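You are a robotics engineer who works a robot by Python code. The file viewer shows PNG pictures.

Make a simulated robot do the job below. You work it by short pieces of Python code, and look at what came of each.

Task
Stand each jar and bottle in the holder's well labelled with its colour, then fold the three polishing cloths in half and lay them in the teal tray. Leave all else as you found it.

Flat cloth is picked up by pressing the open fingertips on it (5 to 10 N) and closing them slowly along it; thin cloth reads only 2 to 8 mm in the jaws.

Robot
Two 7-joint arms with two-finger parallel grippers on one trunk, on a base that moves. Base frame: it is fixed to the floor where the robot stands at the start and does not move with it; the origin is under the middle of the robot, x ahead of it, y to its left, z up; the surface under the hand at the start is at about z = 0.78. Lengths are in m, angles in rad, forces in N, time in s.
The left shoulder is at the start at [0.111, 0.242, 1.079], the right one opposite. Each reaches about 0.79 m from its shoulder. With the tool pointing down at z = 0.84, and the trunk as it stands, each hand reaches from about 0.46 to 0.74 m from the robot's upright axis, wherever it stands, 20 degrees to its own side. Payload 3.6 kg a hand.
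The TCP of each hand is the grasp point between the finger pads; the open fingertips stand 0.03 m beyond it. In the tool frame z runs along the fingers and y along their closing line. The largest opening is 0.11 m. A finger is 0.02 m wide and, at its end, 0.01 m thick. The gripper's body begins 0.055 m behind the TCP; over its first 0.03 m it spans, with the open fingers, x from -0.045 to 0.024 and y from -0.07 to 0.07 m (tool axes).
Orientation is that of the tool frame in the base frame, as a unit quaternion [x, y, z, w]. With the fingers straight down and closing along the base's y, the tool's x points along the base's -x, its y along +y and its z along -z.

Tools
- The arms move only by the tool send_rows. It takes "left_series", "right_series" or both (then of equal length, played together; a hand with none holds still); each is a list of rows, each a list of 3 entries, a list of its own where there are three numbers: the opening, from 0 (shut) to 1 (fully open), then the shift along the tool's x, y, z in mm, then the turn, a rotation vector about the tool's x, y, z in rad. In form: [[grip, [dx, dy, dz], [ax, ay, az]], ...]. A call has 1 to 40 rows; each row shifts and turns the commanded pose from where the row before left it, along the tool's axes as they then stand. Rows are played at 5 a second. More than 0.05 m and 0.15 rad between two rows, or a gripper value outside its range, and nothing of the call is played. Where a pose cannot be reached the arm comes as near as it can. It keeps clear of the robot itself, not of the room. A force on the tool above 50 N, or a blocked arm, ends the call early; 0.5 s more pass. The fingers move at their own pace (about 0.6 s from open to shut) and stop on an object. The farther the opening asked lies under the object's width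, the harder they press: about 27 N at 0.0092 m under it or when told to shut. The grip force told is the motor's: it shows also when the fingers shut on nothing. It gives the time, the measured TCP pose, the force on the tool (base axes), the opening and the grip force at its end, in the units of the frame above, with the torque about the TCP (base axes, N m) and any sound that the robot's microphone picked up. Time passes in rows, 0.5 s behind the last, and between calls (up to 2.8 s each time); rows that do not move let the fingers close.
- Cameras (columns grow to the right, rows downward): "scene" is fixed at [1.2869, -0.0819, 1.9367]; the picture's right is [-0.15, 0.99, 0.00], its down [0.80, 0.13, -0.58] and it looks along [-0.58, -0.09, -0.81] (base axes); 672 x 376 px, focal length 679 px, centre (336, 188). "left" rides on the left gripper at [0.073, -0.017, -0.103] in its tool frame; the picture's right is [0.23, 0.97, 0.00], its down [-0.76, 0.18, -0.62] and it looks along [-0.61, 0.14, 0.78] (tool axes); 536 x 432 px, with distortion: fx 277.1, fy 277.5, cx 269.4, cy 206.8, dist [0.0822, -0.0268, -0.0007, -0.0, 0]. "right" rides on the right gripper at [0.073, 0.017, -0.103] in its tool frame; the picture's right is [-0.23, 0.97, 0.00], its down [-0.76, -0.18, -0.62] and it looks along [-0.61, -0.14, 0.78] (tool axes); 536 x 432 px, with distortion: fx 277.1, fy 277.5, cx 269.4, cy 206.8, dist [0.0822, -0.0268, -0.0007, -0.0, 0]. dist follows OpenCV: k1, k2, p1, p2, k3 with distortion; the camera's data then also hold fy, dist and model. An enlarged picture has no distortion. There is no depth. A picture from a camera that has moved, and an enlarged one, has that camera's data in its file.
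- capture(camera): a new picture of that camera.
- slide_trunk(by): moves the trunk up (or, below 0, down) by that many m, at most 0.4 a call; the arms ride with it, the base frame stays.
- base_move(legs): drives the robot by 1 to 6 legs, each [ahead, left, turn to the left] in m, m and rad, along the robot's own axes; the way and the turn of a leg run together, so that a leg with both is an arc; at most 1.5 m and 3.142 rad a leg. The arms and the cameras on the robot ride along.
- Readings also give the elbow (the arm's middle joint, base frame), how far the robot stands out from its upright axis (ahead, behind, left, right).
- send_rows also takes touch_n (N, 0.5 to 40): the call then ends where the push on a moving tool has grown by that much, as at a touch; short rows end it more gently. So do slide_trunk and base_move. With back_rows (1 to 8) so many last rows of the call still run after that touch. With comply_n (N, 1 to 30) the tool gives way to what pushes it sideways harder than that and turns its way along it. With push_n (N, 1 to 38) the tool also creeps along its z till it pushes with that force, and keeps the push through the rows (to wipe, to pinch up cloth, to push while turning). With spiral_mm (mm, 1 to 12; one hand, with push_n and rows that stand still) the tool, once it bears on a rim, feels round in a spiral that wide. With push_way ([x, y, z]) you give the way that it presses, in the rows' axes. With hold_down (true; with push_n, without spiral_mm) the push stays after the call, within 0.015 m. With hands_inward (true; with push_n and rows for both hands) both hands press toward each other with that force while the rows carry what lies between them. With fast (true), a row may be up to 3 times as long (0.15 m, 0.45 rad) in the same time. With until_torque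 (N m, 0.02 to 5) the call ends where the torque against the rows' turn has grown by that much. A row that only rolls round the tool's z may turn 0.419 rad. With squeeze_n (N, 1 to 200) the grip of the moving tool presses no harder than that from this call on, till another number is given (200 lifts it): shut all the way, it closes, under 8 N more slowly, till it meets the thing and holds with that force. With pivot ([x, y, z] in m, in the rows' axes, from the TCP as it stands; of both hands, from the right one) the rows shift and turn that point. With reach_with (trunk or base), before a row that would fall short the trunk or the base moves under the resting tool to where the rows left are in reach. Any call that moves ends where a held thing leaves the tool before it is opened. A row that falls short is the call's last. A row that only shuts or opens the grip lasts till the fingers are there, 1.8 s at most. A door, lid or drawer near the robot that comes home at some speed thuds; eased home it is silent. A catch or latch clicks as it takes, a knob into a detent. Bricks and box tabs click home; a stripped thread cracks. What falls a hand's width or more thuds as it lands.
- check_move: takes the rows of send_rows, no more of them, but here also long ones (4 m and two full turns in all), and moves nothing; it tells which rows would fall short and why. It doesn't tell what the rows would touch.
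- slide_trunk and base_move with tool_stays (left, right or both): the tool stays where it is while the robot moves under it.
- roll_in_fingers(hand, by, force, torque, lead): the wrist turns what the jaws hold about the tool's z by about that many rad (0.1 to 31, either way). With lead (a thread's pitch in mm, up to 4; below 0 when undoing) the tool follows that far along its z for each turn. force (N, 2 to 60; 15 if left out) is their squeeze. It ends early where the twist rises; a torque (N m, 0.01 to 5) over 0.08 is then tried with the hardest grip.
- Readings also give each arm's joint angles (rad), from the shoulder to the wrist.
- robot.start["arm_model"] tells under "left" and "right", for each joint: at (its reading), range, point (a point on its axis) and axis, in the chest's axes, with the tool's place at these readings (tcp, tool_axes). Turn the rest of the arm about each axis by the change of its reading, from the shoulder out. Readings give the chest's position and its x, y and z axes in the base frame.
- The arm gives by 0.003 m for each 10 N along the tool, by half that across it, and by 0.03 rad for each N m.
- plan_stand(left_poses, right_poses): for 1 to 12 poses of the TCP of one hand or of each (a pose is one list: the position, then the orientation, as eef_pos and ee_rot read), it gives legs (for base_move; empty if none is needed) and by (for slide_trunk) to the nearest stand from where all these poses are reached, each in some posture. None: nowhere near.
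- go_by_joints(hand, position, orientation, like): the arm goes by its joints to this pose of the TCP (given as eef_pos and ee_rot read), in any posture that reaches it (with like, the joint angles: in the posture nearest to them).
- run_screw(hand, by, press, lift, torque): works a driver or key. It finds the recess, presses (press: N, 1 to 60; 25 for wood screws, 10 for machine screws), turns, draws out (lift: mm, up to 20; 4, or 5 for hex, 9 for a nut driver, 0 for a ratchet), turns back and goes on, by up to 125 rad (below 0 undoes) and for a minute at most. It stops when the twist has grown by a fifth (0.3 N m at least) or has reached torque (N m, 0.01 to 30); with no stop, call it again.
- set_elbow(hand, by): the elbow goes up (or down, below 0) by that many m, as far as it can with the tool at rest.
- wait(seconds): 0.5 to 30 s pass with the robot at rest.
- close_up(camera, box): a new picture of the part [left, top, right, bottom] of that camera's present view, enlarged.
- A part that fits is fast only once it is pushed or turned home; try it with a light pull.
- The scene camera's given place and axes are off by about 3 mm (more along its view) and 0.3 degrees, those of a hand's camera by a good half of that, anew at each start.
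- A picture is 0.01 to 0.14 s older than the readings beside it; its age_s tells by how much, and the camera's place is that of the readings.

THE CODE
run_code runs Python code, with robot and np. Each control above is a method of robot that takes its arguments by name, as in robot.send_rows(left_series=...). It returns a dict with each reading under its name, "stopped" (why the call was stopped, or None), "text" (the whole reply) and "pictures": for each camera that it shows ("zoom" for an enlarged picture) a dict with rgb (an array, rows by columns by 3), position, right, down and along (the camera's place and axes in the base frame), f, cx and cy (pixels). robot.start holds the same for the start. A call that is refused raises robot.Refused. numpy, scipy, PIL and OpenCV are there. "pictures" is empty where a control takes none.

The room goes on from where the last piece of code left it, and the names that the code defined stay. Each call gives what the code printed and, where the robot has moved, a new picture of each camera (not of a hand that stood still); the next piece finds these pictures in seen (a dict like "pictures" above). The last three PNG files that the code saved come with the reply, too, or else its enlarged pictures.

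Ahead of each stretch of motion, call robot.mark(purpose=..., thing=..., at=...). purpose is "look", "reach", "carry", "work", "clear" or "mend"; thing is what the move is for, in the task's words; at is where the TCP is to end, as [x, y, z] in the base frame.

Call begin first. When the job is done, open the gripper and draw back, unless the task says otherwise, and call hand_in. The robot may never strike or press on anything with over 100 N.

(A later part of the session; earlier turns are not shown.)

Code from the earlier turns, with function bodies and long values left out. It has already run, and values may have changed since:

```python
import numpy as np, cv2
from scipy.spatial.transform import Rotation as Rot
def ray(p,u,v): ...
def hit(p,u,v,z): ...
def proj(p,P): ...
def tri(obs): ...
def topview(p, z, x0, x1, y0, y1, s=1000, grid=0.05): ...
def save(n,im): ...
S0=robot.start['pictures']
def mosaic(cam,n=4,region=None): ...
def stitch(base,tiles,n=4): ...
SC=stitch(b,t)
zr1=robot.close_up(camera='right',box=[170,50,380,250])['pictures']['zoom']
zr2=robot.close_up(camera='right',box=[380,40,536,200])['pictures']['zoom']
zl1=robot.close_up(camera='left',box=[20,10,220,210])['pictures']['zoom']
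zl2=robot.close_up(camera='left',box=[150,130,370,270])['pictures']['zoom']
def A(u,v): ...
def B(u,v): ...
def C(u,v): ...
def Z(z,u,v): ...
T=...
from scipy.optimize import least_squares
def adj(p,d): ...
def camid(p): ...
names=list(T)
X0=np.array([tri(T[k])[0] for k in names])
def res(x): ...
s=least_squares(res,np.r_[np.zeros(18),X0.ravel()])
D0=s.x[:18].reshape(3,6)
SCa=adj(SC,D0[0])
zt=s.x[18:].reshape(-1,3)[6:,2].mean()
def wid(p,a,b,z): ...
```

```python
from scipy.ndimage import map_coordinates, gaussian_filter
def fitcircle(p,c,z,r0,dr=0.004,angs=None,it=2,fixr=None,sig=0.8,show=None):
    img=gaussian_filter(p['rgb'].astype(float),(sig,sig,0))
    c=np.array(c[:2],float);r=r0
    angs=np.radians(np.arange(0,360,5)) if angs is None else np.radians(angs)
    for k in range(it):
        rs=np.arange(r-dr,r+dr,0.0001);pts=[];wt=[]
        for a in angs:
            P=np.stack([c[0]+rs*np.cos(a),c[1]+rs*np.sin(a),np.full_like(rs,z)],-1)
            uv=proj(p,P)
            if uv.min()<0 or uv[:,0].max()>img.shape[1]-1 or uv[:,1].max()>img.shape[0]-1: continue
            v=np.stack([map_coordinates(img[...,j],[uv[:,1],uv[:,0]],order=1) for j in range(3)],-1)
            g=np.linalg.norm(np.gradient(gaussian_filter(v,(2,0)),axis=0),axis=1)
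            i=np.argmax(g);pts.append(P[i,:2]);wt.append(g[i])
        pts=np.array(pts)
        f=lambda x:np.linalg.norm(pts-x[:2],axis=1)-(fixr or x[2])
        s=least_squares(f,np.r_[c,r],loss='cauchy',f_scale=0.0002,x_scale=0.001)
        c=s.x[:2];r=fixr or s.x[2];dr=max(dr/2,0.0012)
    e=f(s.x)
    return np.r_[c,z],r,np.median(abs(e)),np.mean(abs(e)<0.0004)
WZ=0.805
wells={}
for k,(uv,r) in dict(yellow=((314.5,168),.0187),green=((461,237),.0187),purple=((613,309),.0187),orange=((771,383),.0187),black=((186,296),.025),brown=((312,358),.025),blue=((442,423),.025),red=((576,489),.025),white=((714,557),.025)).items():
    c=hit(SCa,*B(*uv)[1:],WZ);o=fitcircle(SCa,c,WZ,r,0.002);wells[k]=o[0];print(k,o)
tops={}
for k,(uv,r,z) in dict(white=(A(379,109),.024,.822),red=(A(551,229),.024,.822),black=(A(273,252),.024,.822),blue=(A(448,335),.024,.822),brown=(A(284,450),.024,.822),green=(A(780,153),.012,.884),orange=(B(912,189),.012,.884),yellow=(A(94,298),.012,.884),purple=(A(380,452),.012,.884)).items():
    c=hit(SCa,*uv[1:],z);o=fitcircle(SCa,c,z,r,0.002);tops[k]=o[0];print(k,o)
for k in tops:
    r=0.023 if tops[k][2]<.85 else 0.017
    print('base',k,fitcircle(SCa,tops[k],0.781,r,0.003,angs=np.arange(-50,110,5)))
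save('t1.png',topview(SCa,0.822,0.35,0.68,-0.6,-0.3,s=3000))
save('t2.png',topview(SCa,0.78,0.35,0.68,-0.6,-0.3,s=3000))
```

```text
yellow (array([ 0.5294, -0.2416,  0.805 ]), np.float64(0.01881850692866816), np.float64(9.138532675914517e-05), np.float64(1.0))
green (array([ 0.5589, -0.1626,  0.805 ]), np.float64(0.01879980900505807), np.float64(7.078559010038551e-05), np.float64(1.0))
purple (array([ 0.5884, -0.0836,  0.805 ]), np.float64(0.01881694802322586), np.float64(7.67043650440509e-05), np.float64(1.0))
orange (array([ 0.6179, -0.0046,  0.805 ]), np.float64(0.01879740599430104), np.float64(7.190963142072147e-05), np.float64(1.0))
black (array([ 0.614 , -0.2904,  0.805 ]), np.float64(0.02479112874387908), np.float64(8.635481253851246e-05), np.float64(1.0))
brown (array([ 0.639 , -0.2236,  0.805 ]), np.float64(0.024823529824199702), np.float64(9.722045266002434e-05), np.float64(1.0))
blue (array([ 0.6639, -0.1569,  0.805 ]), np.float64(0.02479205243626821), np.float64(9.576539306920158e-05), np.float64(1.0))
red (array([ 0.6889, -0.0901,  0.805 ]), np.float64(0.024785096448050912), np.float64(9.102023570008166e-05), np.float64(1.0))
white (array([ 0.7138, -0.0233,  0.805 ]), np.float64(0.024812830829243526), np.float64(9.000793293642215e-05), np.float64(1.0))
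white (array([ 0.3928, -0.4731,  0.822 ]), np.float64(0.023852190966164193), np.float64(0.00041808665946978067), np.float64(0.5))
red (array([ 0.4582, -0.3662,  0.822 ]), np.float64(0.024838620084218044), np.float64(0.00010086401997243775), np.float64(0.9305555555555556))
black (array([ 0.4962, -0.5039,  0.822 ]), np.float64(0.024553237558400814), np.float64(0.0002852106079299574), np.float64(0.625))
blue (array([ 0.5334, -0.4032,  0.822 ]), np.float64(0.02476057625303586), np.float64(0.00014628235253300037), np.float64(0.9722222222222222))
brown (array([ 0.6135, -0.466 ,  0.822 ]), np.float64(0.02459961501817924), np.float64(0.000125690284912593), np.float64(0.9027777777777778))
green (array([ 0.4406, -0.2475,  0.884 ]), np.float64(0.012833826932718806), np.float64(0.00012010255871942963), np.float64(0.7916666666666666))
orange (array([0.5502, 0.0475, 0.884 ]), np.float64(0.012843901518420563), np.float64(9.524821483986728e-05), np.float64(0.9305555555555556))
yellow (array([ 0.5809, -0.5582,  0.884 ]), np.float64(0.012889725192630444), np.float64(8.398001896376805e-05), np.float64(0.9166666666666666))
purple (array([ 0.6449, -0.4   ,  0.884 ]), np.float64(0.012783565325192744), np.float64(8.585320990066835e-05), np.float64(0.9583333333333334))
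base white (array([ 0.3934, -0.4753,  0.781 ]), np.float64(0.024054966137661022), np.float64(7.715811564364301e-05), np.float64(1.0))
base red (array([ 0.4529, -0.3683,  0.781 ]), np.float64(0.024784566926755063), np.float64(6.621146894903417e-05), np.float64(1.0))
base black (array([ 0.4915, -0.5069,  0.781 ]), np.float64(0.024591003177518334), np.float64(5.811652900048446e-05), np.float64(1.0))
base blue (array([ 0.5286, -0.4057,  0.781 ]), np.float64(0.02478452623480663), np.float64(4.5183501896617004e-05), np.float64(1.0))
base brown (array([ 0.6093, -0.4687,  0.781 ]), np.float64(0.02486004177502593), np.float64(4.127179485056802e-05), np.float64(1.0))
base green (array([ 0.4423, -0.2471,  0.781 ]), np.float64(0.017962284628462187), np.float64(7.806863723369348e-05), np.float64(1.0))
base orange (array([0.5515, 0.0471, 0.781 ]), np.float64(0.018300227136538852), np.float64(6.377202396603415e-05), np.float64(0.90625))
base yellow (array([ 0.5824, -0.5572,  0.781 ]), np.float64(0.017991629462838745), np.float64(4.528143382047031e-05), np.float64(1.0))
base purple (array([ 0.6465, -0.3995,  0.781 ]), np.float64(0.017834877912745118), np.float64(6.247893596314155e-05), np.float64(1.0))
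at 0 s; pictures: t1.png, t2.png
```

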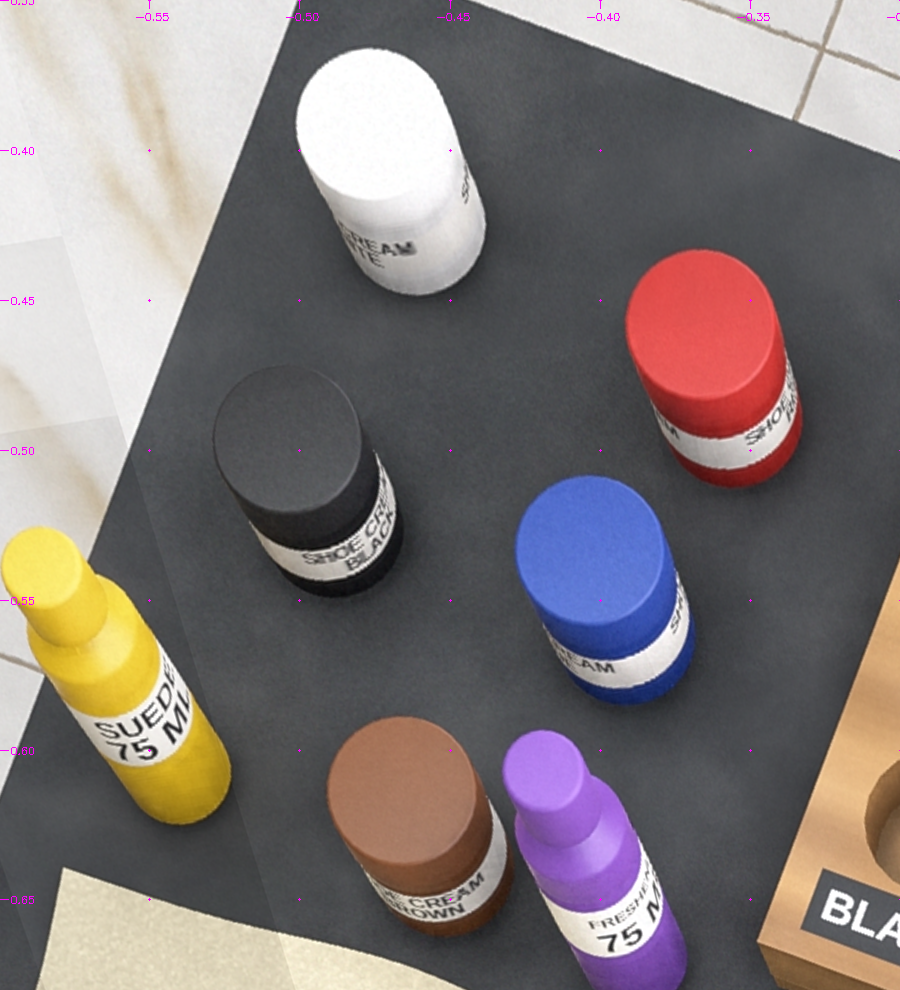

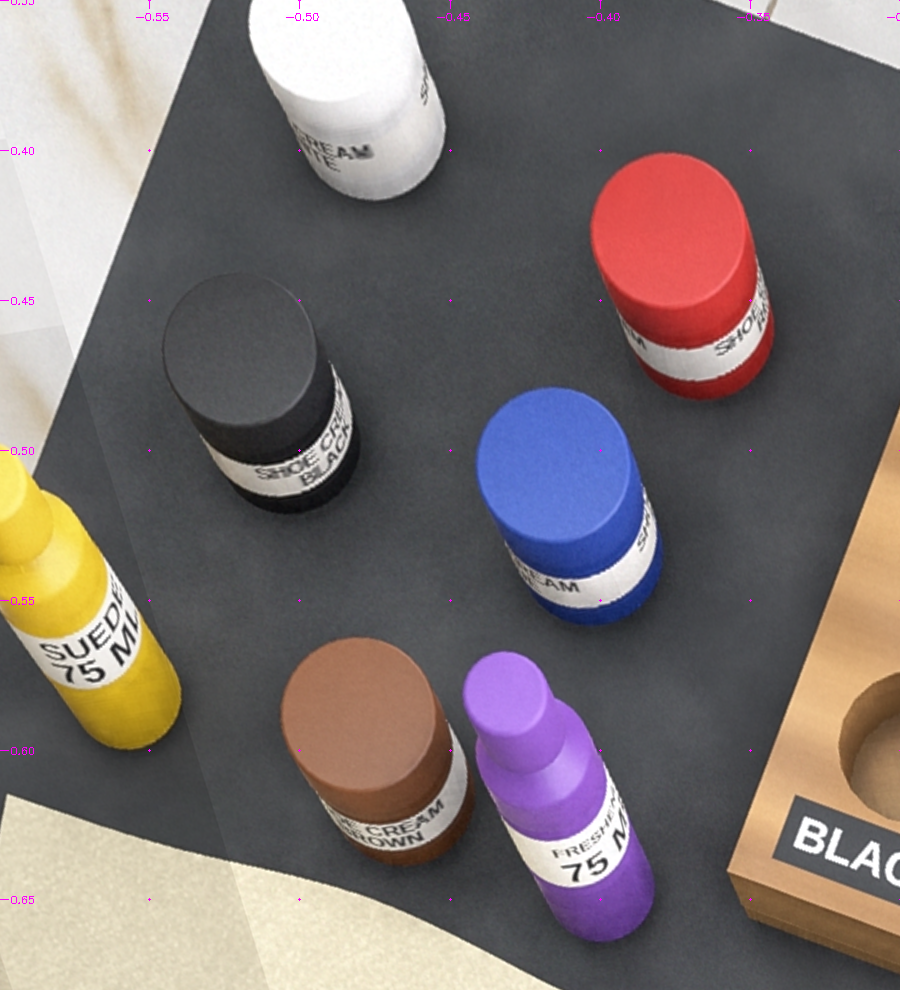

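```python
th=np.arctan2(-(0.7138-0.614),(-0.0233+0.2904));print('holder heading',np.degrees(th))
c1=hit(SCa,*A(374,18)[1:],0.78);c2=hit(SCa,*C(919,357)[1:],0.78)
TH=np.arctan2(-(c2[0]-c1[0]),c2[1]-c1[1]);print('table heading',np.degrees(TH),c1,c2)
U=np.array([np.cos(TH),np.sin(TH),0]);V=np.array([-np.sin(TH),np.cos(TH),0]);ZZ=np.array([0,0,1.])
def nt(P): P=np.asarray(P);return np.array([P@U,P@V,P[2]])
def W(n,t,z): return n*U+t*V+z*ZZ
print(nt(c1),nt(c2),'far right',nt(hit(adj(S0['scene'],D0[0]),27,328,0.78)))
L0=adj(S0['left'],D0[2]);R0=adj(S0['right'],D0[1]);S00=adj(S0['scene'],D0[0])
print('leg foot',nt(hit(L0,338,96,0)))
print('wall foot',[nt(hit(L0,u/2,v/2,0)) for u,v in[(890,3),(750,170),(660,280)]])
print('wall foot scene',[nt(hit(S00,u,v,0)) for u,v in[(625,195),(640,150)]])
for z in (0.7,0.78,0.85,0.9,1.0):
    print(z,'ledge L',[nt(hit(L0,u/2,v/2,z)) for u,v in[(795,345),(1071,85)]],'S',[nt(hit(S00,u,v,z)) for u,v in[(592,272),(665,85)]])
for z in (0.80,0.81,0.82):
  print('tray',z,[nt(hit(SCa,*C(u,v)[1:],z)) for u,v in[(470,150),(912,348),(210,660)]])
for k in wells: print(k,nt(wells[k]),nt(tops[k]))
save('full.png',cv2.resize(SC['rgb'],None,fx=0.5,fy=0.5,interpolation=cv2.INTER_AREA))
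z=robot.close_up(camera='left',box=[280,0,536,260])['pictures']['zoom'];save('zl3.png',cv2.resize(z['rgb'],None,fx=2,fy=2))
```

```text
holder heading -20.48784159011704
table heading -20.44463417582571 [ 0.2956 -0.5093  0.78  ] [0.6085 0.3302 0.78  ]
[ 0.4549 -0.374   0.78  ] [0.4549 0.5219 0.78  ] far right [ 1.0617 -0.3724  0.78  ]
leg foot [0.4792 0.4787 0.    ]
wall foot [array([0.0712, 0.5685, 0.    ]), array([0.3706, 0.5717, 0.    ]), array([ 0.6385,  0.5787, -0.    ])]
wall foot scene [array([-0.4499,  0.5831,  0.    ]), array([-0.6774,  0.5757,  0.    ])]
0.7 ledge L [array([0.4392, 0.4175, 0.7   ]), array([0.1916, 0.4073, 0.7   ])] S [array([0.3859, 0.5011, 0.7   ]), array([-0.2273,  0.5021,  0.7   ])]
0.78 ledge L [array([0.4221, 0.3552, 0.78  ]), array([0.2165, 0.3468, 0.78  ])] S [array([0.4409, 0.4929, 0.78  ]), array([-0.1327,  0.4938,  0.78  ])]
0.85 ledge L [array([0.4071, 0.3007, 0.85  ]), array([0.2383, 0.2938, 0.85  ])] S [array([0.489 , 0.4856, 0.85  ]), array([-0.0498,  0.4865,  0.85  ])]
0.9 ledge L [array([0.3965, 0.2618, 0.9   ]), array([0.2539, 0.256 , 0.9   ])] S [array([0.5234, 0.4805, 0.9   ]), array([0.0093, 0.4813, 0.9   ])]
1.0 ledge L [array([0.3751, 0.184 , 1.    ]), array([0.2851, 0.1803, 1.    ])] S [array([0.5922, 0.4701, 1.    ]), array([0.1277, 0.4709, 1.    ])]
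tray 0.8 [array([0.4647, 0.2936, 0.8   ]), array([0.4653, 0.5151, 0.8   ]), array([0.766 , 0.2925, 0.8   ])]
tray 0.81 [array([0.4715, 0.2943, 0.81  ]), array([0.4721, 0.5139, 0.81  ]), array([0.7701, 0.2932, 0.81  ])]
tray 0.82 [array([0.4783, 0.295 , 0.82  ]), array([0.4789, 0.5126, 0.82  ]), array([0.7742, 0.294 , 0.82  ])]
yellow [ 0.5804 -0.0415  0.805 ] [ 0.7393 -0.3202  0.884 ]
green [0.5805 0.0428 0.805 ] [ 0.4993 -0.078   0.884 ]
purple [0.5806 0.1272 0.805 ] [ 0.744  -0.1495  0.884 ]
orange [0.5806 0.2115 0.805 ] [0.4989 0.2367 0.884 ]
black [ 0.6768 -0.0576  0.805 ] [ 0.6409 -0.2989  0.822 ]
brown [0.6768 0.0136 0.805 ] [ 0.7376 -0.2223  0.822 ]
blue [0.6769 0.0849 0.805 ] [ 0.6406 -0.1915  0.822 ]
red [0.6769 0.1562 0.805 ] [ 0.5573 -0.1831  0.822 ]
white [0.677  0.2275 0.805 ] [ 0.5334 -0.3061  0.822 ]
at 0 s; pictures: full.png, zl3.png
```

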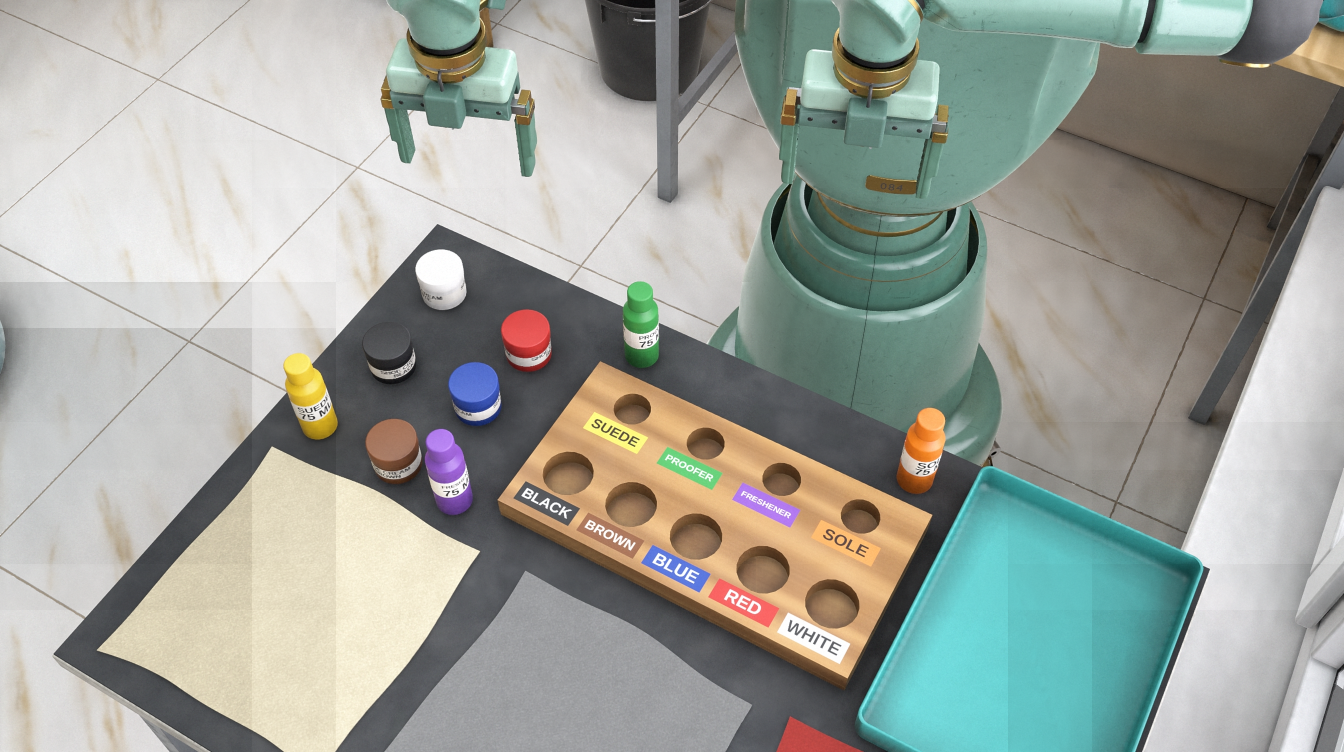

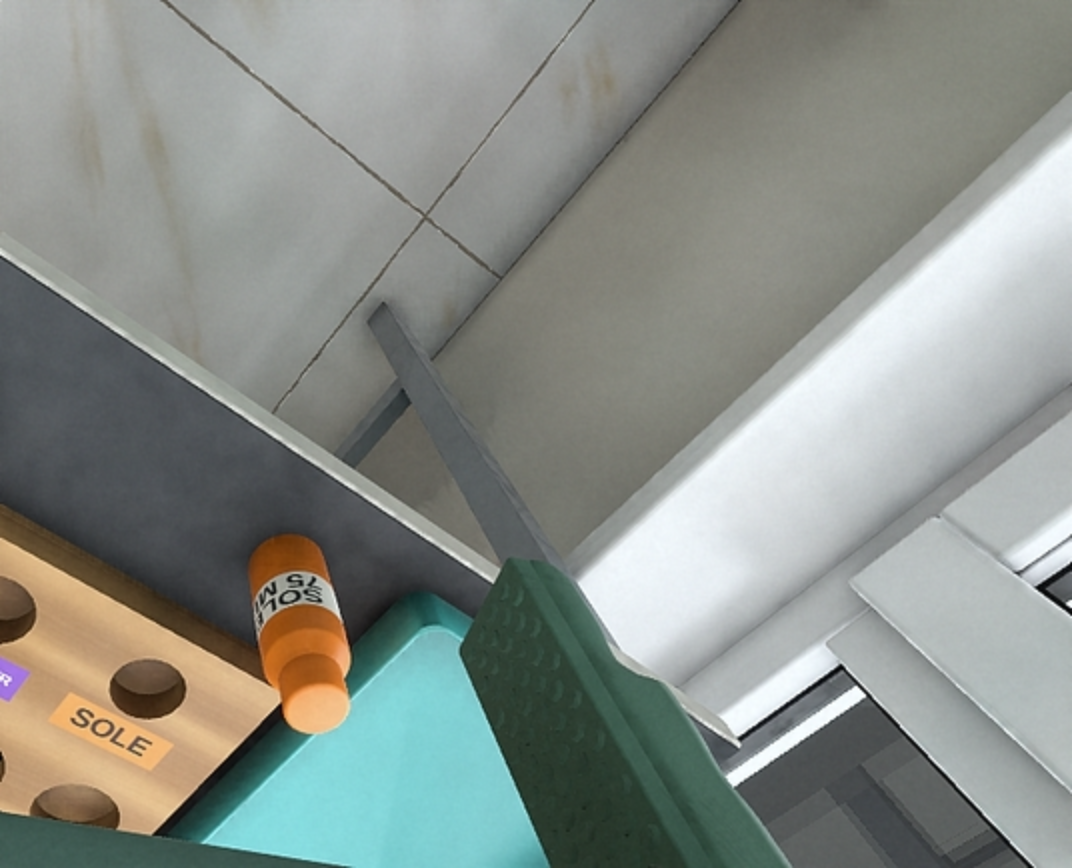

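```python
RD=Rot.from_quat([0,1,0,0])
def down(yaw,tilt=0.):
    # yaw about base z; tilt>0 leans the fingers forward (away from the camera side)
    return Rot.from_euler('z',yaw)*Rot.from_euler('y',-tilt)*RD
def pose(P,R): return list(map(float,P))+list(map(float,R.as_quat()))
ps=[pose([*tops[k][:2],0.836],down(TH)) for k in('white','red','blue','black','brown','yellow','purple')]+[pose([*wells[k][:2],0.842],down(TH)) for k in('white','black','yellow','purple')]
r=robot.plan_stand(right_poses=ps);print(r['text'])
r=robot.plan_stand(right_poses=ps+[pose([*tops['green'][:2],0.855],down(TH))],left_poses=[pose([*tops['orange'][:2],0.855],down(TH)),pose([*wells['orange'][:2],0.86],down(TH))]);print(r['text'])
for t in (-0.22,0.08,0.365):
  for tl in (0,0.35):
    r=robot.plan_stand(right_poses=[pose(W(0.82,t,0.81),down(TH,tl))],left_poses=[pose(W(0.99,t,0.81),down(TH,tl))]);print(t,tl,'Lfar',r['text'])
    r=robot.plan_stand(left_poses=[pose(W(0.82,t,0.81),down(TH,tl))],right_poses=[pose(W(0.99,t,0.81),down(TH,tl))]);print(t,tl,'Rfar',r['text'])
print(r.keys())
```

```text
legs: [[0.15, 0.075, 0.0]]
by: -0.1
legs: [[0.3, 0.0, 0.0]]
by: 0.2
-0.22 0 Lfar legs: [[1.05, -0.45, 0.0], [0.0, 0.0, -0.262]]
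by: 0.0
-0.22 0 Rfar legs: [[0.3, -0.825, 0.0], [0.0, 0.0, 0.524]]
by: -0.1
-0.22 0.35 Lfar legs: [[0.375, -0.825, 0.0], [0.0, 0.0, 0.524]]
by: 0.0
-0.22 0.35 Rfar legs: [[0.3, -0.825, 0.0], [0.0, 0.0, 0.524]]
by: -0.1
0.08 0 Lfar legs: [[1.125, -0.225, 0.0], [0.0, 0.0, -0.262]]
by: 0.0
0.08 0 Rfar legs: [[1.125, -0.3, 0.0]]
by: 0.0
0.08 0.35 Lfar legs: [[0.3, 0.0, 0.0], [0.0, 0.0, -0.524]]
by: 0.0
0.08 0.35 Rfar legs: [[0.3, 0.0, 0.0]]
by: 0.0
0.365 0 Lfar legs: [[1.2, -0.225, 0.0], [0.0, 0.0, -1.047]]
by: 0.1
0.365 0 Rfar legs: [[1.125, -0.375, 0.0], [0.0, 0.0, 1.571]]
by: 0.0
0.365 0.35 Lfar legs: [[1.2, -0.225, 0.0], [0.0, 0.0, -1.047]]
by: 0.1
0.365 0.35 Rfar legs: [[0.375, 0.0, 0.0], [0.0, 0.0, 0.262]]
by: 0.1
dict_keys(['stopped', 'text', 'legs', 'by', 'pictures'])
at 0 s; pictures: scene
```

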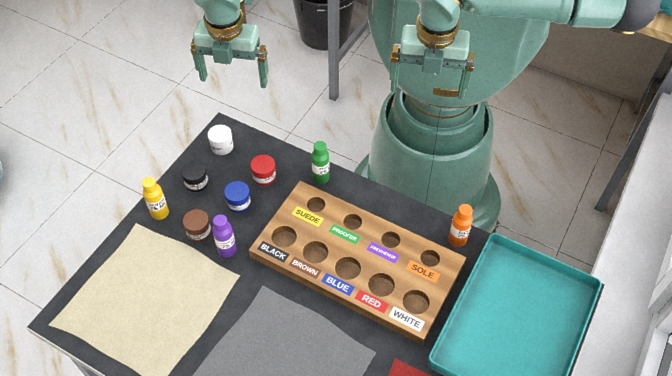

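```python
AM=robot.start['arm_model']
def fk(h,q,full=False):
    m=AM[h];R=np.eye(3);t=np.zeros(3);pts=[];axs=[]
    for i in range(7):
        a=np.array(m['axis'][i]);p=np.array(m['point'][i])
        pts.append(R@p+t);axs.append(R@a)
        Ri=Rot.from_rotvec(a/np.linalg.norm(a)*(q[i]-m['at'][i])).as_matrix()
        t=R@(p-Ri@p)+t;R=R@Ri
    P=R@np.array(m['tcp'])+t;M=R@np.array(m['tool_axes']).T
    return (P,M,np.array(pts),np.array(axs)) if full else (P,M)
def chest(r): return np.array(r['chest position']),np.array(r['chest axes']).T
cp,cR=chest(robot.start)
for h in('left','right'):
    P,M,pts,ax=fk(h,robot.start[h+'_joint angles'],True);print(cp+cR@P,Rot.from_matrix(cR@M).as_quat());print((cp+pts@cR.T))
def ik(h,P,R,cp,cR,q0,n=60):
    Pl=cR.T@(np.asarray(P)-cp);Ml=cR.T@R.as_matrix();q=np.array(q0,float);rg=np.array(AM[h]['range'])
    for it in range(n):
        p,M,pts,ax=fk(h,q,True)
        e=np.r_[Pl-p,0.3*Rot.from_matrix(Ml@M.T).as_rotvec()]
        if np.linalg.norm(e)<2e-4:break
        J=np.vstack([np.cross(ax,p-pts).T,0.3*ax.T])
        dq=J.T@np.linalg.solve(J@J.T+1e-3*np.eye(6),e)
        q=np.clip(q+dq*min(1,0.4/max(abs(dq).max(),1e-9)),rg[:,0]+.03,rg[:,1]-.03)
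    return q,np.linalg.norm(e),cp+pts@cR.T
LAST=robot.start
CMD={h:[np.array(robot.start[h+'_eef_pos']),RD,1.0] for h in('left','right')}
def rows_from(h,poses,start=None):
    P,R,g=start or CMD[h];rows=[]
    for Pn,Rn,gn in poses:
        rows.append([float(np.clip(gn,0,1)),[float(x) for x in R.inv().apply(np.asarray(Pn)-P)*1000],[float(x) for x in (R.inv()*Rn).as_rotvec()]]);P,R=np.asarray(Pn),Rn
    return rows
def chk(**kw):
    return robot.check_move(**{h+'_series':rows_from(h,[(P,R,1) for P,R in v]) for h,v in kw.items()})['text']
for k in('white','red','blue','black','brown','yellow','purple','green'):
    print(k,chk(right=[(np.r_[tops[k][:2],0.92],down(TH)),(np.r_[tops[k][:2],0.836],down(TH))]))
    print('  well',chk(right=[(np.r_[wells[k][:2],0.92],down(TH)),(np.r_[wells[k][:2],0.84],down(TH))]))
```

```text
[ 0.4087 -0.0496  1.0671] [-0.0029  1.      0.0011 -0.0029]
[[ 0.1109  0.1736  1.0792]
 [ 0.111   0.2417  1.0792]
 [ 0.1895  0.249   1.1296]
 [ 0.3753  0.2372  1.2474]
 [ 0.4031  0.1457  1.2611]
 [ 0.4098 -0.05    1.257 ]
 [ 0.4096 -0.0499  1.202 ]]
[ 0.377  -0.4291  1.0076] [ 0.0021  1.     -0.0036  0.0039]
[[ 0.1109 -0.1737  1.0792]
 [ 0.1109 -0.2418  1.0792]
 [ 0.111  -0.3354  1.0792]
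 [ 0.1376 -0.5538  1.0912]
 [ 0.2232 -0.5304  1.1294]
 [ 0.3755 -0.4278  1.1976]
 [ 0.3758 -0.4282  1.1426]]
white every row is in reach
  well right hand would fall short: row 1, 2 (row 1: the arm would meet the other arm; short by 0.055 m and 0.035 rad; the last pose is in reach with the trunk moved by -0.15 m; with reach_with the robot looks for a place from which the rows are in reach)
red every row is in reach
  well every row is in reach
blue every row is in reach
  well every row is in reach
black every row is in reach
  well every row is in reach
brown every row is in reach
  well every row is in reach
yellow every row is in reach
  well every row is in reach
purple every row is in reach
  well every row is in reach
green every row is in reach
  well every row is in reach
at 0 s; pictures: scene
```

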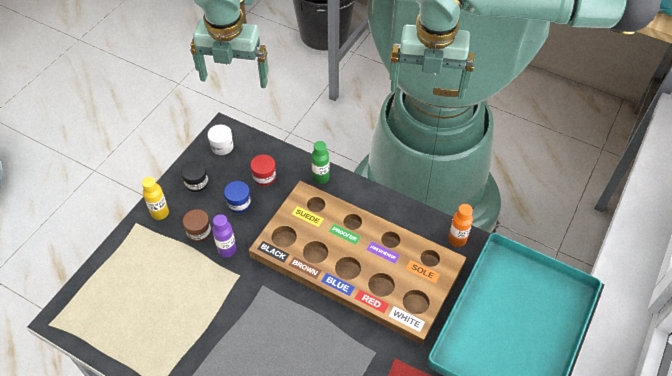

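```python
for sh in ([0,0,0],[0.05,0.02,0],[0.08,0.0,0],[0.08,0.04,0]):
    sh=np.array(sh);print('shift',sh)
    for k in('white','red','yellow','green','purple'):
        for nm,c in(('item',tops[k]),('well',wells[k])):
            t=chk(left=[(np.array([0.5,0.22,1.0])-sh,down(TH))]*3,right=[(CMD['right'][0],RD),(np.r_[c[:2],0.93]-sh,down(TH)),(np.r_[c[:2],0.836]-sh,down(TH))])
            q,e,pts=ik('right',np.r_[c[:2],0.836]-sh,down(TH),cp,cR,robot.start['right_joint angles'])
            print(' ',k,nm,t[:150],round(e,4),q.round(2))
```

```text
shift [0 0 0]
  white item every row is in reach 0.0001 [ 0.86  1.66 -0.84  2.02  2.01 -1.59  1.23]
  white well right hand would fall short: row 2, 3 (row 2: the arm is stretched; short by 0.048 m and 0.035 rad; the last pose is in reach with the trunk moved by  0.036 [ 1.59 -0.27 -0.5   0.32  1.03 -1.92  1.39]
  red item every row is in reach 0.0 [ 0.91  1.15 -0.63  2.    2.07 -2.2   1.8 ]
  red well every row is in reach 0.0002 [ 1.56 -0.17 -0.47  0.4   1.11 -2.06  1.39]
  yellow item every row is in reach 0.0001 [ 1.24  0.79 -0.33  0.87  1.57 -2.3   0.9 ]
  yellow well every row is in reach 0.0001 [ 1.1   0.65 -0.72  1.79  2.14 -2.63  2.23]
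  green item every row is in reach 0.0001 [ 1.05  0.89 -0.82  2.16  2.16 -2.43  2.32]
  green well every row is in reach 0.0001 [ 1.18  0.39 -0.77  1.61  2.09 -2.72  2.34]
  purple item every row is in reach 0.0002 [ 1.25  0.37 -0.1   0.96  1.34 -2.55  1.24]
  purple well every row is in reach 0.0001 [ 1.21  0.08 -0.68  1.35  1.9  -2.79  2.32]
shift [0.05 0.02 0.  ]
  white item every row is in reach 0.0002 [ 1.    1.85 -1.09  2.12  1.98 -1.4   1.08]
  white well every row is in reach 0.0001 [ 1.46 -0.22 -0.48  0.61  1.17 -2.22  1.61]
  red item every row is in reach 0.0001 [ 0.83  1.41 -0.68  2.16  2.01 -1.9   1.65]
  red well every row is in reach 0.0001 [ 1.25 -0.05 -0.41  1.07  1.46 -2.67  1.9 ]
  yellow item every row is in reach 0.0002 [ 1.09  1.03 -0.47  1.11  1.84 -2.21  0.97]
  yellow well every row is in reach 0.0001 [ 1.05  0.83 -0.76  2.    2.16 -2.5   2.23]
  green item every row is in reach 0.0001 [ 0.98  1.07 -0.82  2.35  2.11 -2.27  2.28]
  green well every row is in reach 0.0001 [ 1.15  0.57 -0.85  1.86  2.17 -2.62  2.42]
  purple item every row is in reach 0.0001 [ 1.1   0.62 -0.3   1.27  1.81 -2.65  1.52]
  purple well every row is in reach 0.0001 [ 1.21  0.3  -0.88  1.64  2.1  -2.7   2.49]
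shift [0.08 0.   0.  ]
  white item every row is in reach 0.0 [ 1.05  1.93 -1.18  2.25  1.93 -1.35  1.12]
  white well every row is in reach 0.0002 [ 1.33 -0.22 -0.48  0.87  1.28 -2.45  1.84]
  red item every row is in reach 0.0002 [ 0.82  1.47 -0.73  2.3   1.98 -1.82  1.72]
  red well every row is in reach 0.0001 [ 1.2   0.   -0.55  1.24  1.75 -2.81  2.19]
  yellow item every row is in reach 0.0 [ 0.97  1.19 -0.55  1.35  1.97 -2.1   1.06]
  yellow well every row is in reach 0.0001 [ 1.06  0.86 -0.82  2.13  2.17 -2.46  2.34]
  green item every row is in reach 0.0001 [ 0.99  1.06 -0.87  2.46  2.11 -2.28  2.42]
  green well every row is in reach 0.0001 [ 1.17  0.59 -0.93  1.97  2.18 -2.58  2.53]
  purple item every row is in reach 0.0 [ 1.04  0.76 -0.43  1.47  1.98 -2.58  1.66]
  purple well every row is in reach 0.0001 [ 1.23  0.32 -0.97  1.74  2.13 -2.66  2.6 ]
shift [0.08 0.04 0.  ]
  white item every row is in reach 0.0 [ 1.1   1.95 -1.24  2.13  1.98 -1.35  0.96]
  white well every row is in reach 0.0001 [ 1.27 -0.14 -0.44  1.    1.38 -2.59  1.9 ]
  red item every row is in reach 0.0 [ 0.83  1.6  -0.78  2.23  1.97 -1.67  1.51]
  red well every row is in reach 0.0001 [ 1.19  0.11 -0.56  1.3   1.85 -2.83  2.2 ]
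  yellow item every row is in reach 0.0001 [ 1.03  1.18 -0.56  1.18  1.93 -2.09  0.9 ]
  yellow well every row is in reach 0.0 [ 1.01  0.97 -0.76  2.12  2.13 -2.37  2.17]
  green item every row is in reach 0.0001 [ 0.9   1.22 -0.78  2.45  2.05 -2.13  2.18]
  green well every row is in reach 0.0 [ 1.13  0.69 -0.86  2.    2.18 -2.56  2.42]
  purple item every row is in reach 0.0001 [ 1.05  0.81 -0.41  1.39  1.92 -2.51  1.5 ]
  purple well every row is in reach 0.0 [ 1.2   0.42 -0.93  1.8   2.15 -2.64  2.54]
at 0 s; pictures: scene
```

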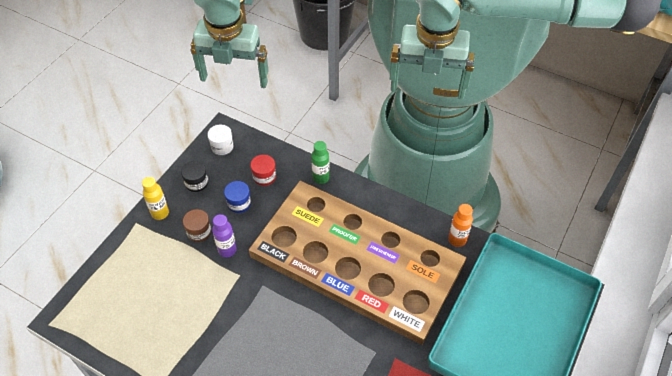

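```python
from scipy.spatial.transform import Slerp
def smooth_path(pts,blend=0.04):
    pts=[np.asarray(p,float) for p in pts];out=[pts[0]]
    for i in range(1,len(pts)-1):
        a,b,c=pts[i-1],pts[i],pts[i+1];la=np.linalg.norm(b-a);lc=np.linalg.norm(c-b)
        bl=blend[i-1] if np.ndim(blend) else blend
        d1=min(bl,la*(0.5 if i>1 else 0.9));d2=min(bl,lc*(0.5 if i<len(pts)-2 else 0.9))
        p=b+(a-b)*d1/max(la,1e-9);q=b+(c-b)*d2/max(lc,1e-9)
        for s in np.linspace(0,1,12): out.append((1-s)**2*p+2*s*(1-s)*b+s*s*q)
    out.append(pts[-1]);out=np.array(out)
    s=np.r_[0,np.cumsum(np.linalg.norm(np.diff(out,axis=0),axis=1))]
    return out,s
def profile(n,ramp=3.0):
    k=np.arange(n)+.5;v=np.minimum(1,np.minimum(k,n-k)/ramp);return np.cumsum(v)/v.sum()
def sstep(x,a,b):
    x=np.clip((x-a)/(b-a),0,1);return x*x*(3-2*x)
def path(h,pts,R=None,g=None,blend=0.04,vmax=0.044,n=None,rwin=(0,1),gwin=(0,1),start=None,ramp=3.0):
    P0,R0_,g0=start or CMD[h];R=R0_ if R is None else R;g=g0 if g is None else g
    out,s=smooth_path([P0]+list(pts),blend);rv=(R0_.inv()*R).as_rotvec();ang=np.linalg.norm(rv)
    m=n or 2
    while True:
        f=profile(m,ramp);fr=np.clip((f-rwin[0])/(rwin[1]-rwin[0]),0,1)
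        if n or (np.diff(np.r_[0,f]).max()*s[-1]<=vmax and np.diff(np.r_[0,fr]).max()*ang<=0.14):break
        m+=1
    fg=np.clip((f-gwin[0])/(gwin[1]-gwin[0]),0,1)
    return [(np.array([np.interp(x*s[-1],s,out[:,j]) for j in range(3)]),R0_*Rot.from_rotvec(rv*y),g0+(g-g0)*w) for x,y,w in zip(f,fr,fg)]
def report(r,hands=('left','right')):
    print('t',r['t'],'stopped:',r['stopped'])
    for h in hands:
        P=np.array(r[h+'_eef_pos']);R=Rot.from_quat(r[h+'_ee_rot'])
        print(h,'pos',P,'nt',nt(P),'err mm',((P-CMD[h][0])*1000).round(1),'rot err',(R*CMD[h][1].inv()).as_rotvec().round(3),'F',r[h+'_force'],'gap',r[h+'_finger_gap'],'gf',r[h+'_grip_force'],'elbow nt',nt(r[h+'_elbow']).round(3))
def sync(h,r=None,keepR=True):
    r=r or LAST;CMD[h][0]=np.array(r[h+'_eef_pos'])
    if not keepR: CMD[h][1]=Rot.from_quat(r[h+'_ee_rot'])
def go(left=None,right=None,verbose=False,**kw):
    global LAST
    d={h:p for h,p in(('left',left),('right',right)) if p}
    n=max(len(p) for p in d.values())
    for h in d: d[h]=list(d[h])+[d[h][-1]]*(n-len(d[h]))
    r=robot.send_rows(**{h+'_series':rows_from(h,p) for h,p in d.items()},**kw);LAST=r
    for h,p in d.items(): CMD[h]=[np.array(p[-1][0]),p[-1][1],p[-1][2]]
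    report(r,tuple(d))
    extra=[l for l in r['text'].split('\n') if not l.startswith(('left_','right_','t:','trunk travel','robot x','stands out','chest'))]
    print(r['text'] if verbose else extra)
    if r['stopped']:
        for h in d: sync(h,r)
    return r
def chkp(left=None,right=None):
    d={h:p for h,p in(('left',left),('right',right)) if p};n=max(len(p) for p in d.values())
    return robot.check_move(**{h+'_series':rows_from(h,list(p)+[p[-1]]*(n-len(p))) for h,p in d.items()})['text']
robot.mark(purpose='reach',thing='white jar',at=[0.447,-0.409,1.0065])
r=robot.base_move(legs=[[0.07,0.02,0]]);LAST=r;print(r['text'])
```

```text
t: 1.8
left_eef_pos: [0.4782, -0.0298, 1.066]
left_ee_rot: [-0.003, 1.0, 0.002, -0.003]
left_force: [0.2, 0.1, -0.1]
left_ft_torque: [0.0, 0.02, 0.0]
left_finger_gap: 0.11
left_grip_force: 0.1
left_joint angles: [2.398, 0.079, -1.607, 1.632, 2.747, -1.885, 2.145]
left_elbow: [0.4438, 0.257, 1.2479]
right_eef_pos: [0.446, -0.4093, 1.006]
right_ee_rot: [0.002, 1.0, -0.003, 0.003]
right_force: [0.0, 0.1, 0.0]
right_ft_torque: [-0.01, -0.01, 0.0]
right_finger_gap: 0.11
right_grip_force: 0.0
right_joint angles: [1.112, 1.573, -0.438, 2.122, 2.763, -2.485, 1.564]
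right_elbow: [0.2059, -0.534, 1.0911]
trunk travel left (down, up): [-0.197, 0.566]
robot x, y, heading: [0.068, 0.0172, -0.003]
stands out: [0.47, 0.31, 0.3, 0.62]
chest position: [0.1614, 0.0202, 1.0842]
chest axes: [[0.9668, -0.0009, -0.2554], [0.001, 1.0, 0.0001], [0.2554, -0.0004, 0.9668]]
at 2 s; pictures: scene, right, left
```

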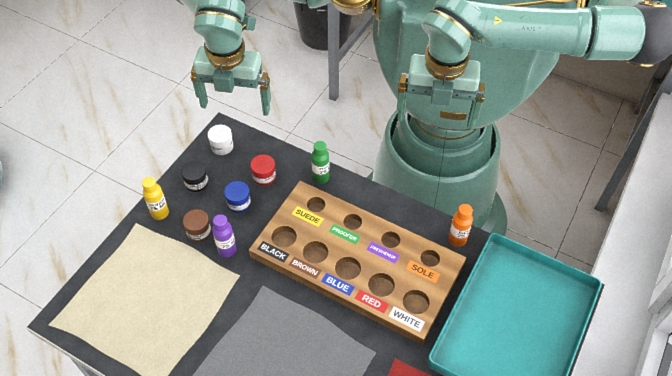

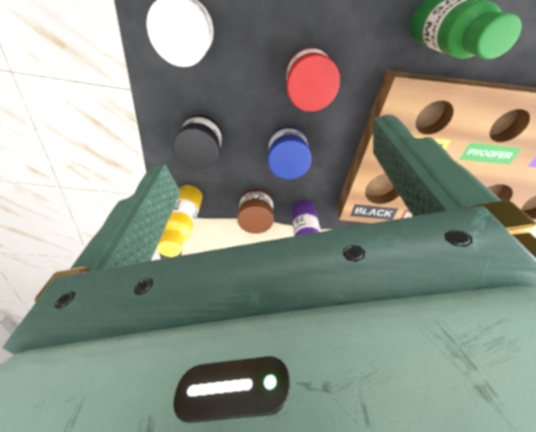

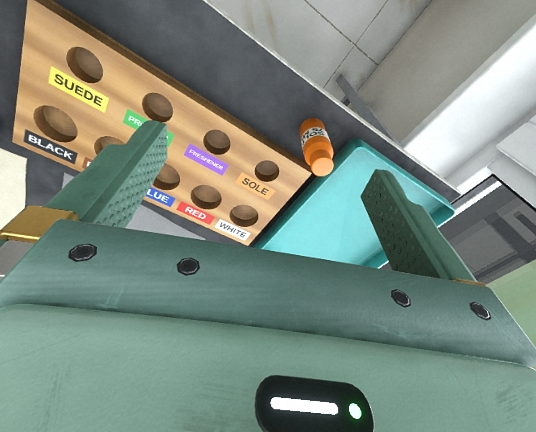

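```python
for h in CMD: sync(h)
def zoomat(cam,P,half=60):
    p=robot.capture(camera=cam)['pictures'][cam];u,v=proj(p,P);H,Wd=p['rgb'].shape[:2]
    hx=half;hy=half*H/Wd
    u=np.clip(u,hx,Wd-hx);v=np.clip(v,hy,H-hy)
    z=robot.close_up(camera=cam,box=[int(u-hx),int(v-hy),int(u+hx),int(v+hy)])['pictures']['zoom']
    return adj(z,D0[0]) if cam=='scene' else z
for k in('red','blue'):
    z=zoomat('right',tops[k],70);o=fitcircle(z,tops[k]+[0,-.004,0],0.822,0.0247,0.004,it=3);print(k,o,o[0]-tops[k])
pr=path('right',[np.r_[tops['red'][:2],0.93],np.r_[tops['red'][:2],0.872]],R=down(TH),g=0.66,rwin=(0,0.75),gwin=(0,.7),n=9)
pl=path('left',[W(0.47,0.33,1.06)],R=down(0),n=9)
print(chkp(pl,pr))
q=np.array(LAST['left_joint angles']);cp,cR=chest(LAST)
for P,R,g in pl: q,e,pts=ik('left',P,R,cp,cR,q)
print(q,nt(pts[3]))
```

```text
red (array([ 0.459 , -0.3716,  0.822 ]), np.float64(0.026129757771296842), np.float64(0.00035153524576917936), np.float64(0.5416666666666666)) [ 0.0008 -0.0054  0.    ]
blue (array([ 0.5364, -0.4086,  0.822 ]), np.float64(0.024949438047278394), np.float64(0.00012196285917558981), np.float64(0.9861111111111112)) [ 0.0031 -0.0053  0.    ]
every row is in reach
[ 2.3167  0.5566 -1.6508  1.7559  2.7036 -2.0572  1.8989] [0.2617 0.5266 1.2087]
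at 2 s; pictures: scene, 112_zoom.png, 114_zoom.png
```

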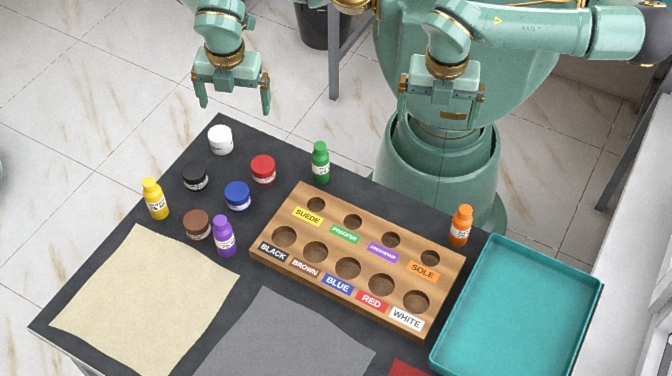

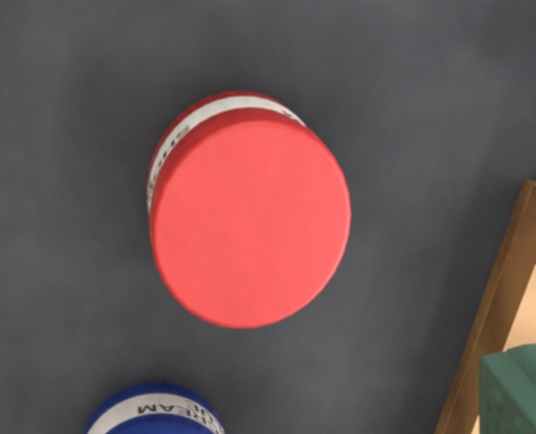

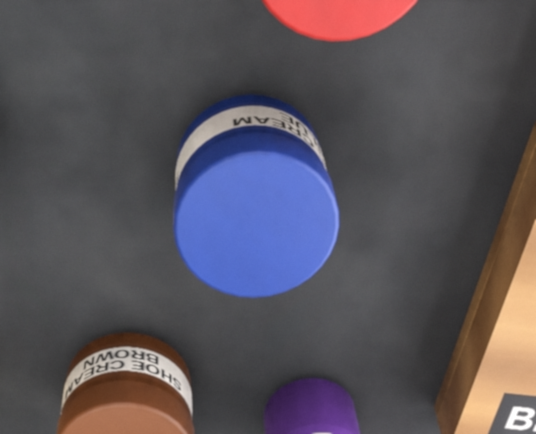

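```python
pl=path('left',[[0.51,0.09,1.08]],R=down(0),n=9)
q=np.array(LAST['left_joint angles'])
for P,R,g in pl: q,e,pts=ik('left',P,R,cp,cR,q)
print(q,nt(pts[3]))
print(chk(left=[(np.array([0.51,0.09,1.08]),RD)]*3,right=[(CMD['right'][0],RD),(np.r_[wells['white'][:2],0.91],down(TH)),(np.r_[wells['white'][:2],0.836],down(TH))]))
OFF=np.array([0.001,-0.003,0])
pr=path('right',[np.r_[tops['red'][:2],0.93]+OFF,np.r_[tops['red'][:2],0.872]+OFF],R=down(TH),g=0.66,rwin=(0,0.75),gwin=(0,.7),n=9)
robot.mark(purpose='reach',thing='red jar',at=list(pr[-1][0]))
r=go(pl,pr,verbose=True)
```

```text
[ 2.399   0.4325 -1.6268  1.8056  2.7772 -1.9974  2.0364] [0.275  0.4934 1.2376]
every row is in reach
t 4.8 stopped: None
left pos [0.509  0.0899 1.081 ] nt [0.4455 0.262  1.081 ] err mm [-1.  -0.1  1. ] rot err [0.004 0.006 0.006] F [-0.1, 0.1, -0.1] gap 0.11 gf 0.1 elbow nt [0.273 0.491 1.242]
right pos [ 0.4593 -0.3708  0.873 ] nt [ 0.5599 -0.187   0.873 ] err mm [ 0.1 -1.6  1. ] rot err [-0.008 -0.001 -0.007] F [-0.1, 0.1, 0.0] gap 0.0728 gf 0.2 elbow nt [ 0.391 -0.422  1.062]
t: 4.8
left_eef_pos: [0.509, 0.0899, 1.081]
left_ee_rot: [-0.003, 1.0, 0.002, -0.003]
left_force: [-0.1, 0.1, -0.1]
left_ft_torque: [-0.01, -0.01, 0.0]
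left_finger_gap: 0.11
left_grip_force: 0.1
left_joint angles: [2.419, 0.429, -1.648, 1.801, 2.793, -1.986, 2.025]
left_elbow: [0.427, 0.3648, 1.242]
right_eef_pos: [0.4593, -0.3708, 0.873]
right_ee_rot: [0.181, 0.984, -0.004, 0.001]
right_force: [-0.1, 0.1, 0.0]
right_ft_torque: [-0.01, -0.01, 0.01]
right_finger_gap: 0.0728
right_grip_force: 0.2
right_joint angles: [0.838, 1.508, -0.609, 2.236, 2.131, -1.93, 1.686]
right_elbow: [0.2191, -0.5321, 1.062]
left joints allow a turn about the tool's z of: [5.411, -1.222]
right joints allow a turn about the tool's z of: [1.222, -5.236]
trunk travel left (down, up): [-0.197, 0.566]
robot x, y, heading: [0.0681, 0.0172, -0.003]
stands out: [0.5, 0.31, 0.4, 0.62]
chest position: [0.1611, 0.0201, 1.0842]
chest axes: [[0.9669, -0.0009, -0.255], [0.001, 1.0, 0.0001], [0.255, -0.0004, 0.9669]]
at 5 s; pictures: scene, right, left
```

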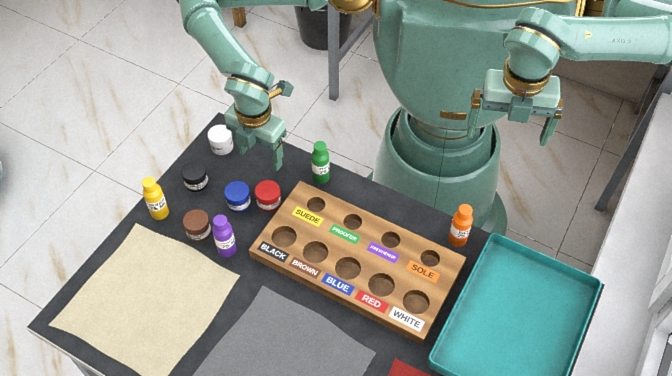

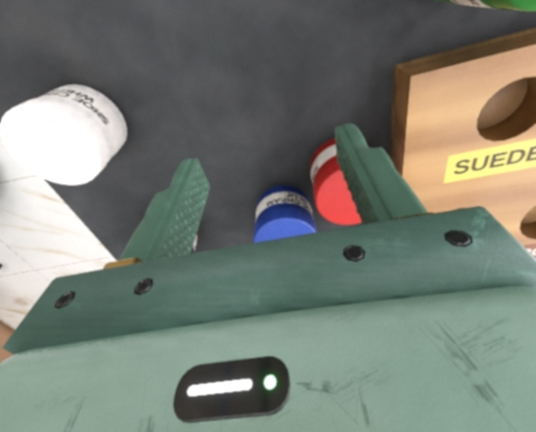

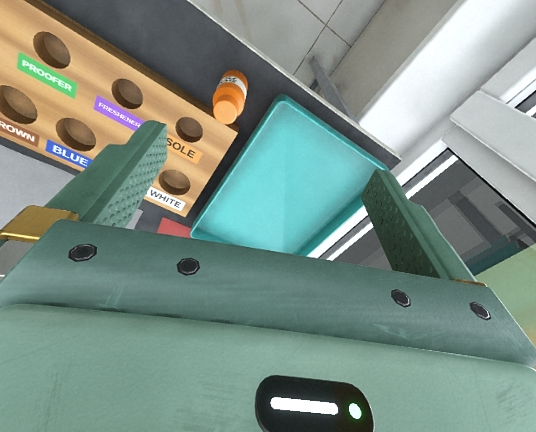

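```python
def scene(n=4,region=None):
    b,t=mosaic('scene',n,region);return adj(stitch(b,t,n),D0[0])
S1=scene()
save('s1.png',S1['rgb'][330:1130,500:1500])
c=hit(S1,267*4,189*4,0.822);print(c)
tops['red']=fitcircle(S1,c,0.822,0.0247,0.004,it=3)[0]
for k in tops:
    o=fitcircle(S1,tops[k],tops[k][2],0.0247 if tops[k][2]<.85 else .0128,0.002);print(k,o,(o[0]-tops[k])*1000,nt(o[0]))
for k in('black','white','yellow'):
    o=fitcircle(S1,wells[k],WZ,0.0248 if k!='yellow' else .0188,0.002);print(k,(o[0]-wells[k])*1000)
```

```text
[ 0.5192 -0.3437  0.822 ]
white (array([ 0.3916, -0.4758,  0.822 ]), np.float64(0.024915807023645292), np.float64(0.00012988638981543607), np.float64(0.875)) [-1.2211 -2.7163  0.    ] [ 0.5332 -0.3091  0.822 ]
red (array([ 0.5217, -0.3425,  0.822 ]), np.float64(0.02491871160336259), np.float64(9.279084562272e-05), np.float64(0.9027777777777778)) [-0.0035  0.0066  0.    ] [ 0.6085 -0.1387  0.822 ]
black (array([ 0.4961, -0.5041,  0.822 ]), np.float64(0.024591709329380484), np.float64(0.00024731624983926476), np.float64(0.6666666666666666)) [-0.0725 -0.1544  0.    ] [ 0.6409 -0.299   0.822 ]
blue (array([ 0.5333, -0.4032,  0.822 ]), np.float64(0.024761541563608266), np.float64(0.00011697379177738783), np.float64(0.9861111111111112)) [-0.0133 -0.0151  0.    ] [ 0.6406 -0.1915  0.822 ]
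brown (array([ 0.6136, -0.4659,  0.822 ]), np.float64(0.024671531435702894), np.float64(0.0001493956863935532), np.float64(0.9305555555555556)) [0.1032 0.0658 0.    ] [ 0.7377 -0.2222  0.822 ]
green (array([ 0.4406, -0.2475,  0.884 ]), np.float64(0.012830042049195623), np.float64(0.00011271526213700155), np.float64(0.8333333333333334)) [-0.042  -0.0041  0.    ] [ 0.4993 -0.0781  0.884 ]
orange (array([0.5502, 0.0476, 0.884 ]), np.float64(0.012845042334241948), np.float64(9.63788156787054e-05), np.float64(0.9166666666666666)) [-0.0073  0.0083  0.    ] [0.4989 0.2367 0.884 ]
yellow (array([ 0.5809, -0.5582,  0.884 ]), np.float64(0.01289550309426163), np.float64(0.00010292437347569298), np.float64(0.9166666666666666)) [0.0208 0.0061 0.    ] [ 0.7393 -0.3202  0.884 ]
purple (array([ 0.6449, -0.4   ,  0.884 ]), np.float64(0.012779796765338176), np.float64(9.631278722621334e-05), np.float64(0.9305555555555556)) [-0.0147  0.0083  0.    ] [ 0.744  -0.1495  0.884 ]
black [0.0007 0.0013 0.    ]
white [-0.0026  0.0035  0.    ]
yellow [-0.0015 -0.0081  0.    ]
at 5 s; pictures: s1.png
```

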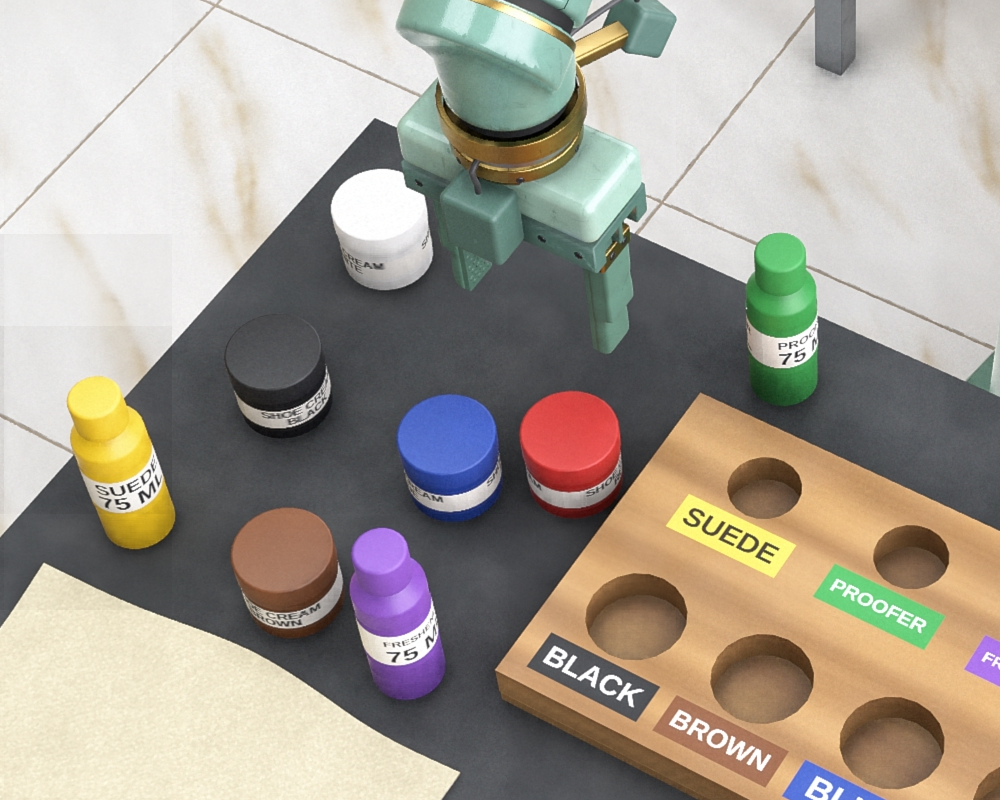

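```python
tops['white']=np.array([0.3916,-0.4758,0.822])
def toolpose(h,r=None):
    r=r or LAST;return np.array(r[h+'_eef_pos']),Rot.from_quat(r[h+'_ee_rot'])
def draw(p,polys,scale=2,col=(255,0,255)):
    im=cv2.resize(p['rgb'],None,fx=scale,fy=scale,interpolation=cv2.INTER_CUBIC)
    for pl_ in polys:
        uv=(proj(p,np.array(pl_))+.5)*scale-.5
        cv2.polylines(im,[np.round(uv*16).astype(np.int32)],True,col,1,cv2.LINE_AA,4)
    return im
def fingers(h,r=None):
    r=r or LAST;P,R=toolpose(h,r);g=r[h+'_finger_gap']/2;out=[]
    for s in(1,-1):
        out.append(P+R.apply([[.01,s*g,.03],[.01,s*(g+.01),.03],[-.01,s*(g+.01),.03],[-.01,s*g,.03]]))
        out.append(P+R.apply([[.01,s*g,.03],[.01,s*g,0],[-.01,s*g,0],[-.01,s*g,.03]]))
    return out
def circ(c,r,z=None): 
    a=np.linspace(0,2*np.pi,60);return np.stack([c[0]+r*np.cos(a),c[1]+r*np.sin(a),np.full(60,c[2] if z is None else z)],-1)
P,R=toolpose('right')
zs=zoomat('scene',P+[0,0,-0.02],56);save('a.png',draw(zs,fingers('right')))
zh=robot.close_up(camera='right',box=[130,40,536,290])['pictures']['zoom']
save('b.png',draw(zh,fingers('right')+[circ(wells['yellow'],.0188),circ(tops['red'],.0248),circ(tops['blue'],.0248)]))
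```

```text
at 5 s; pictures: a.png, b.png
```

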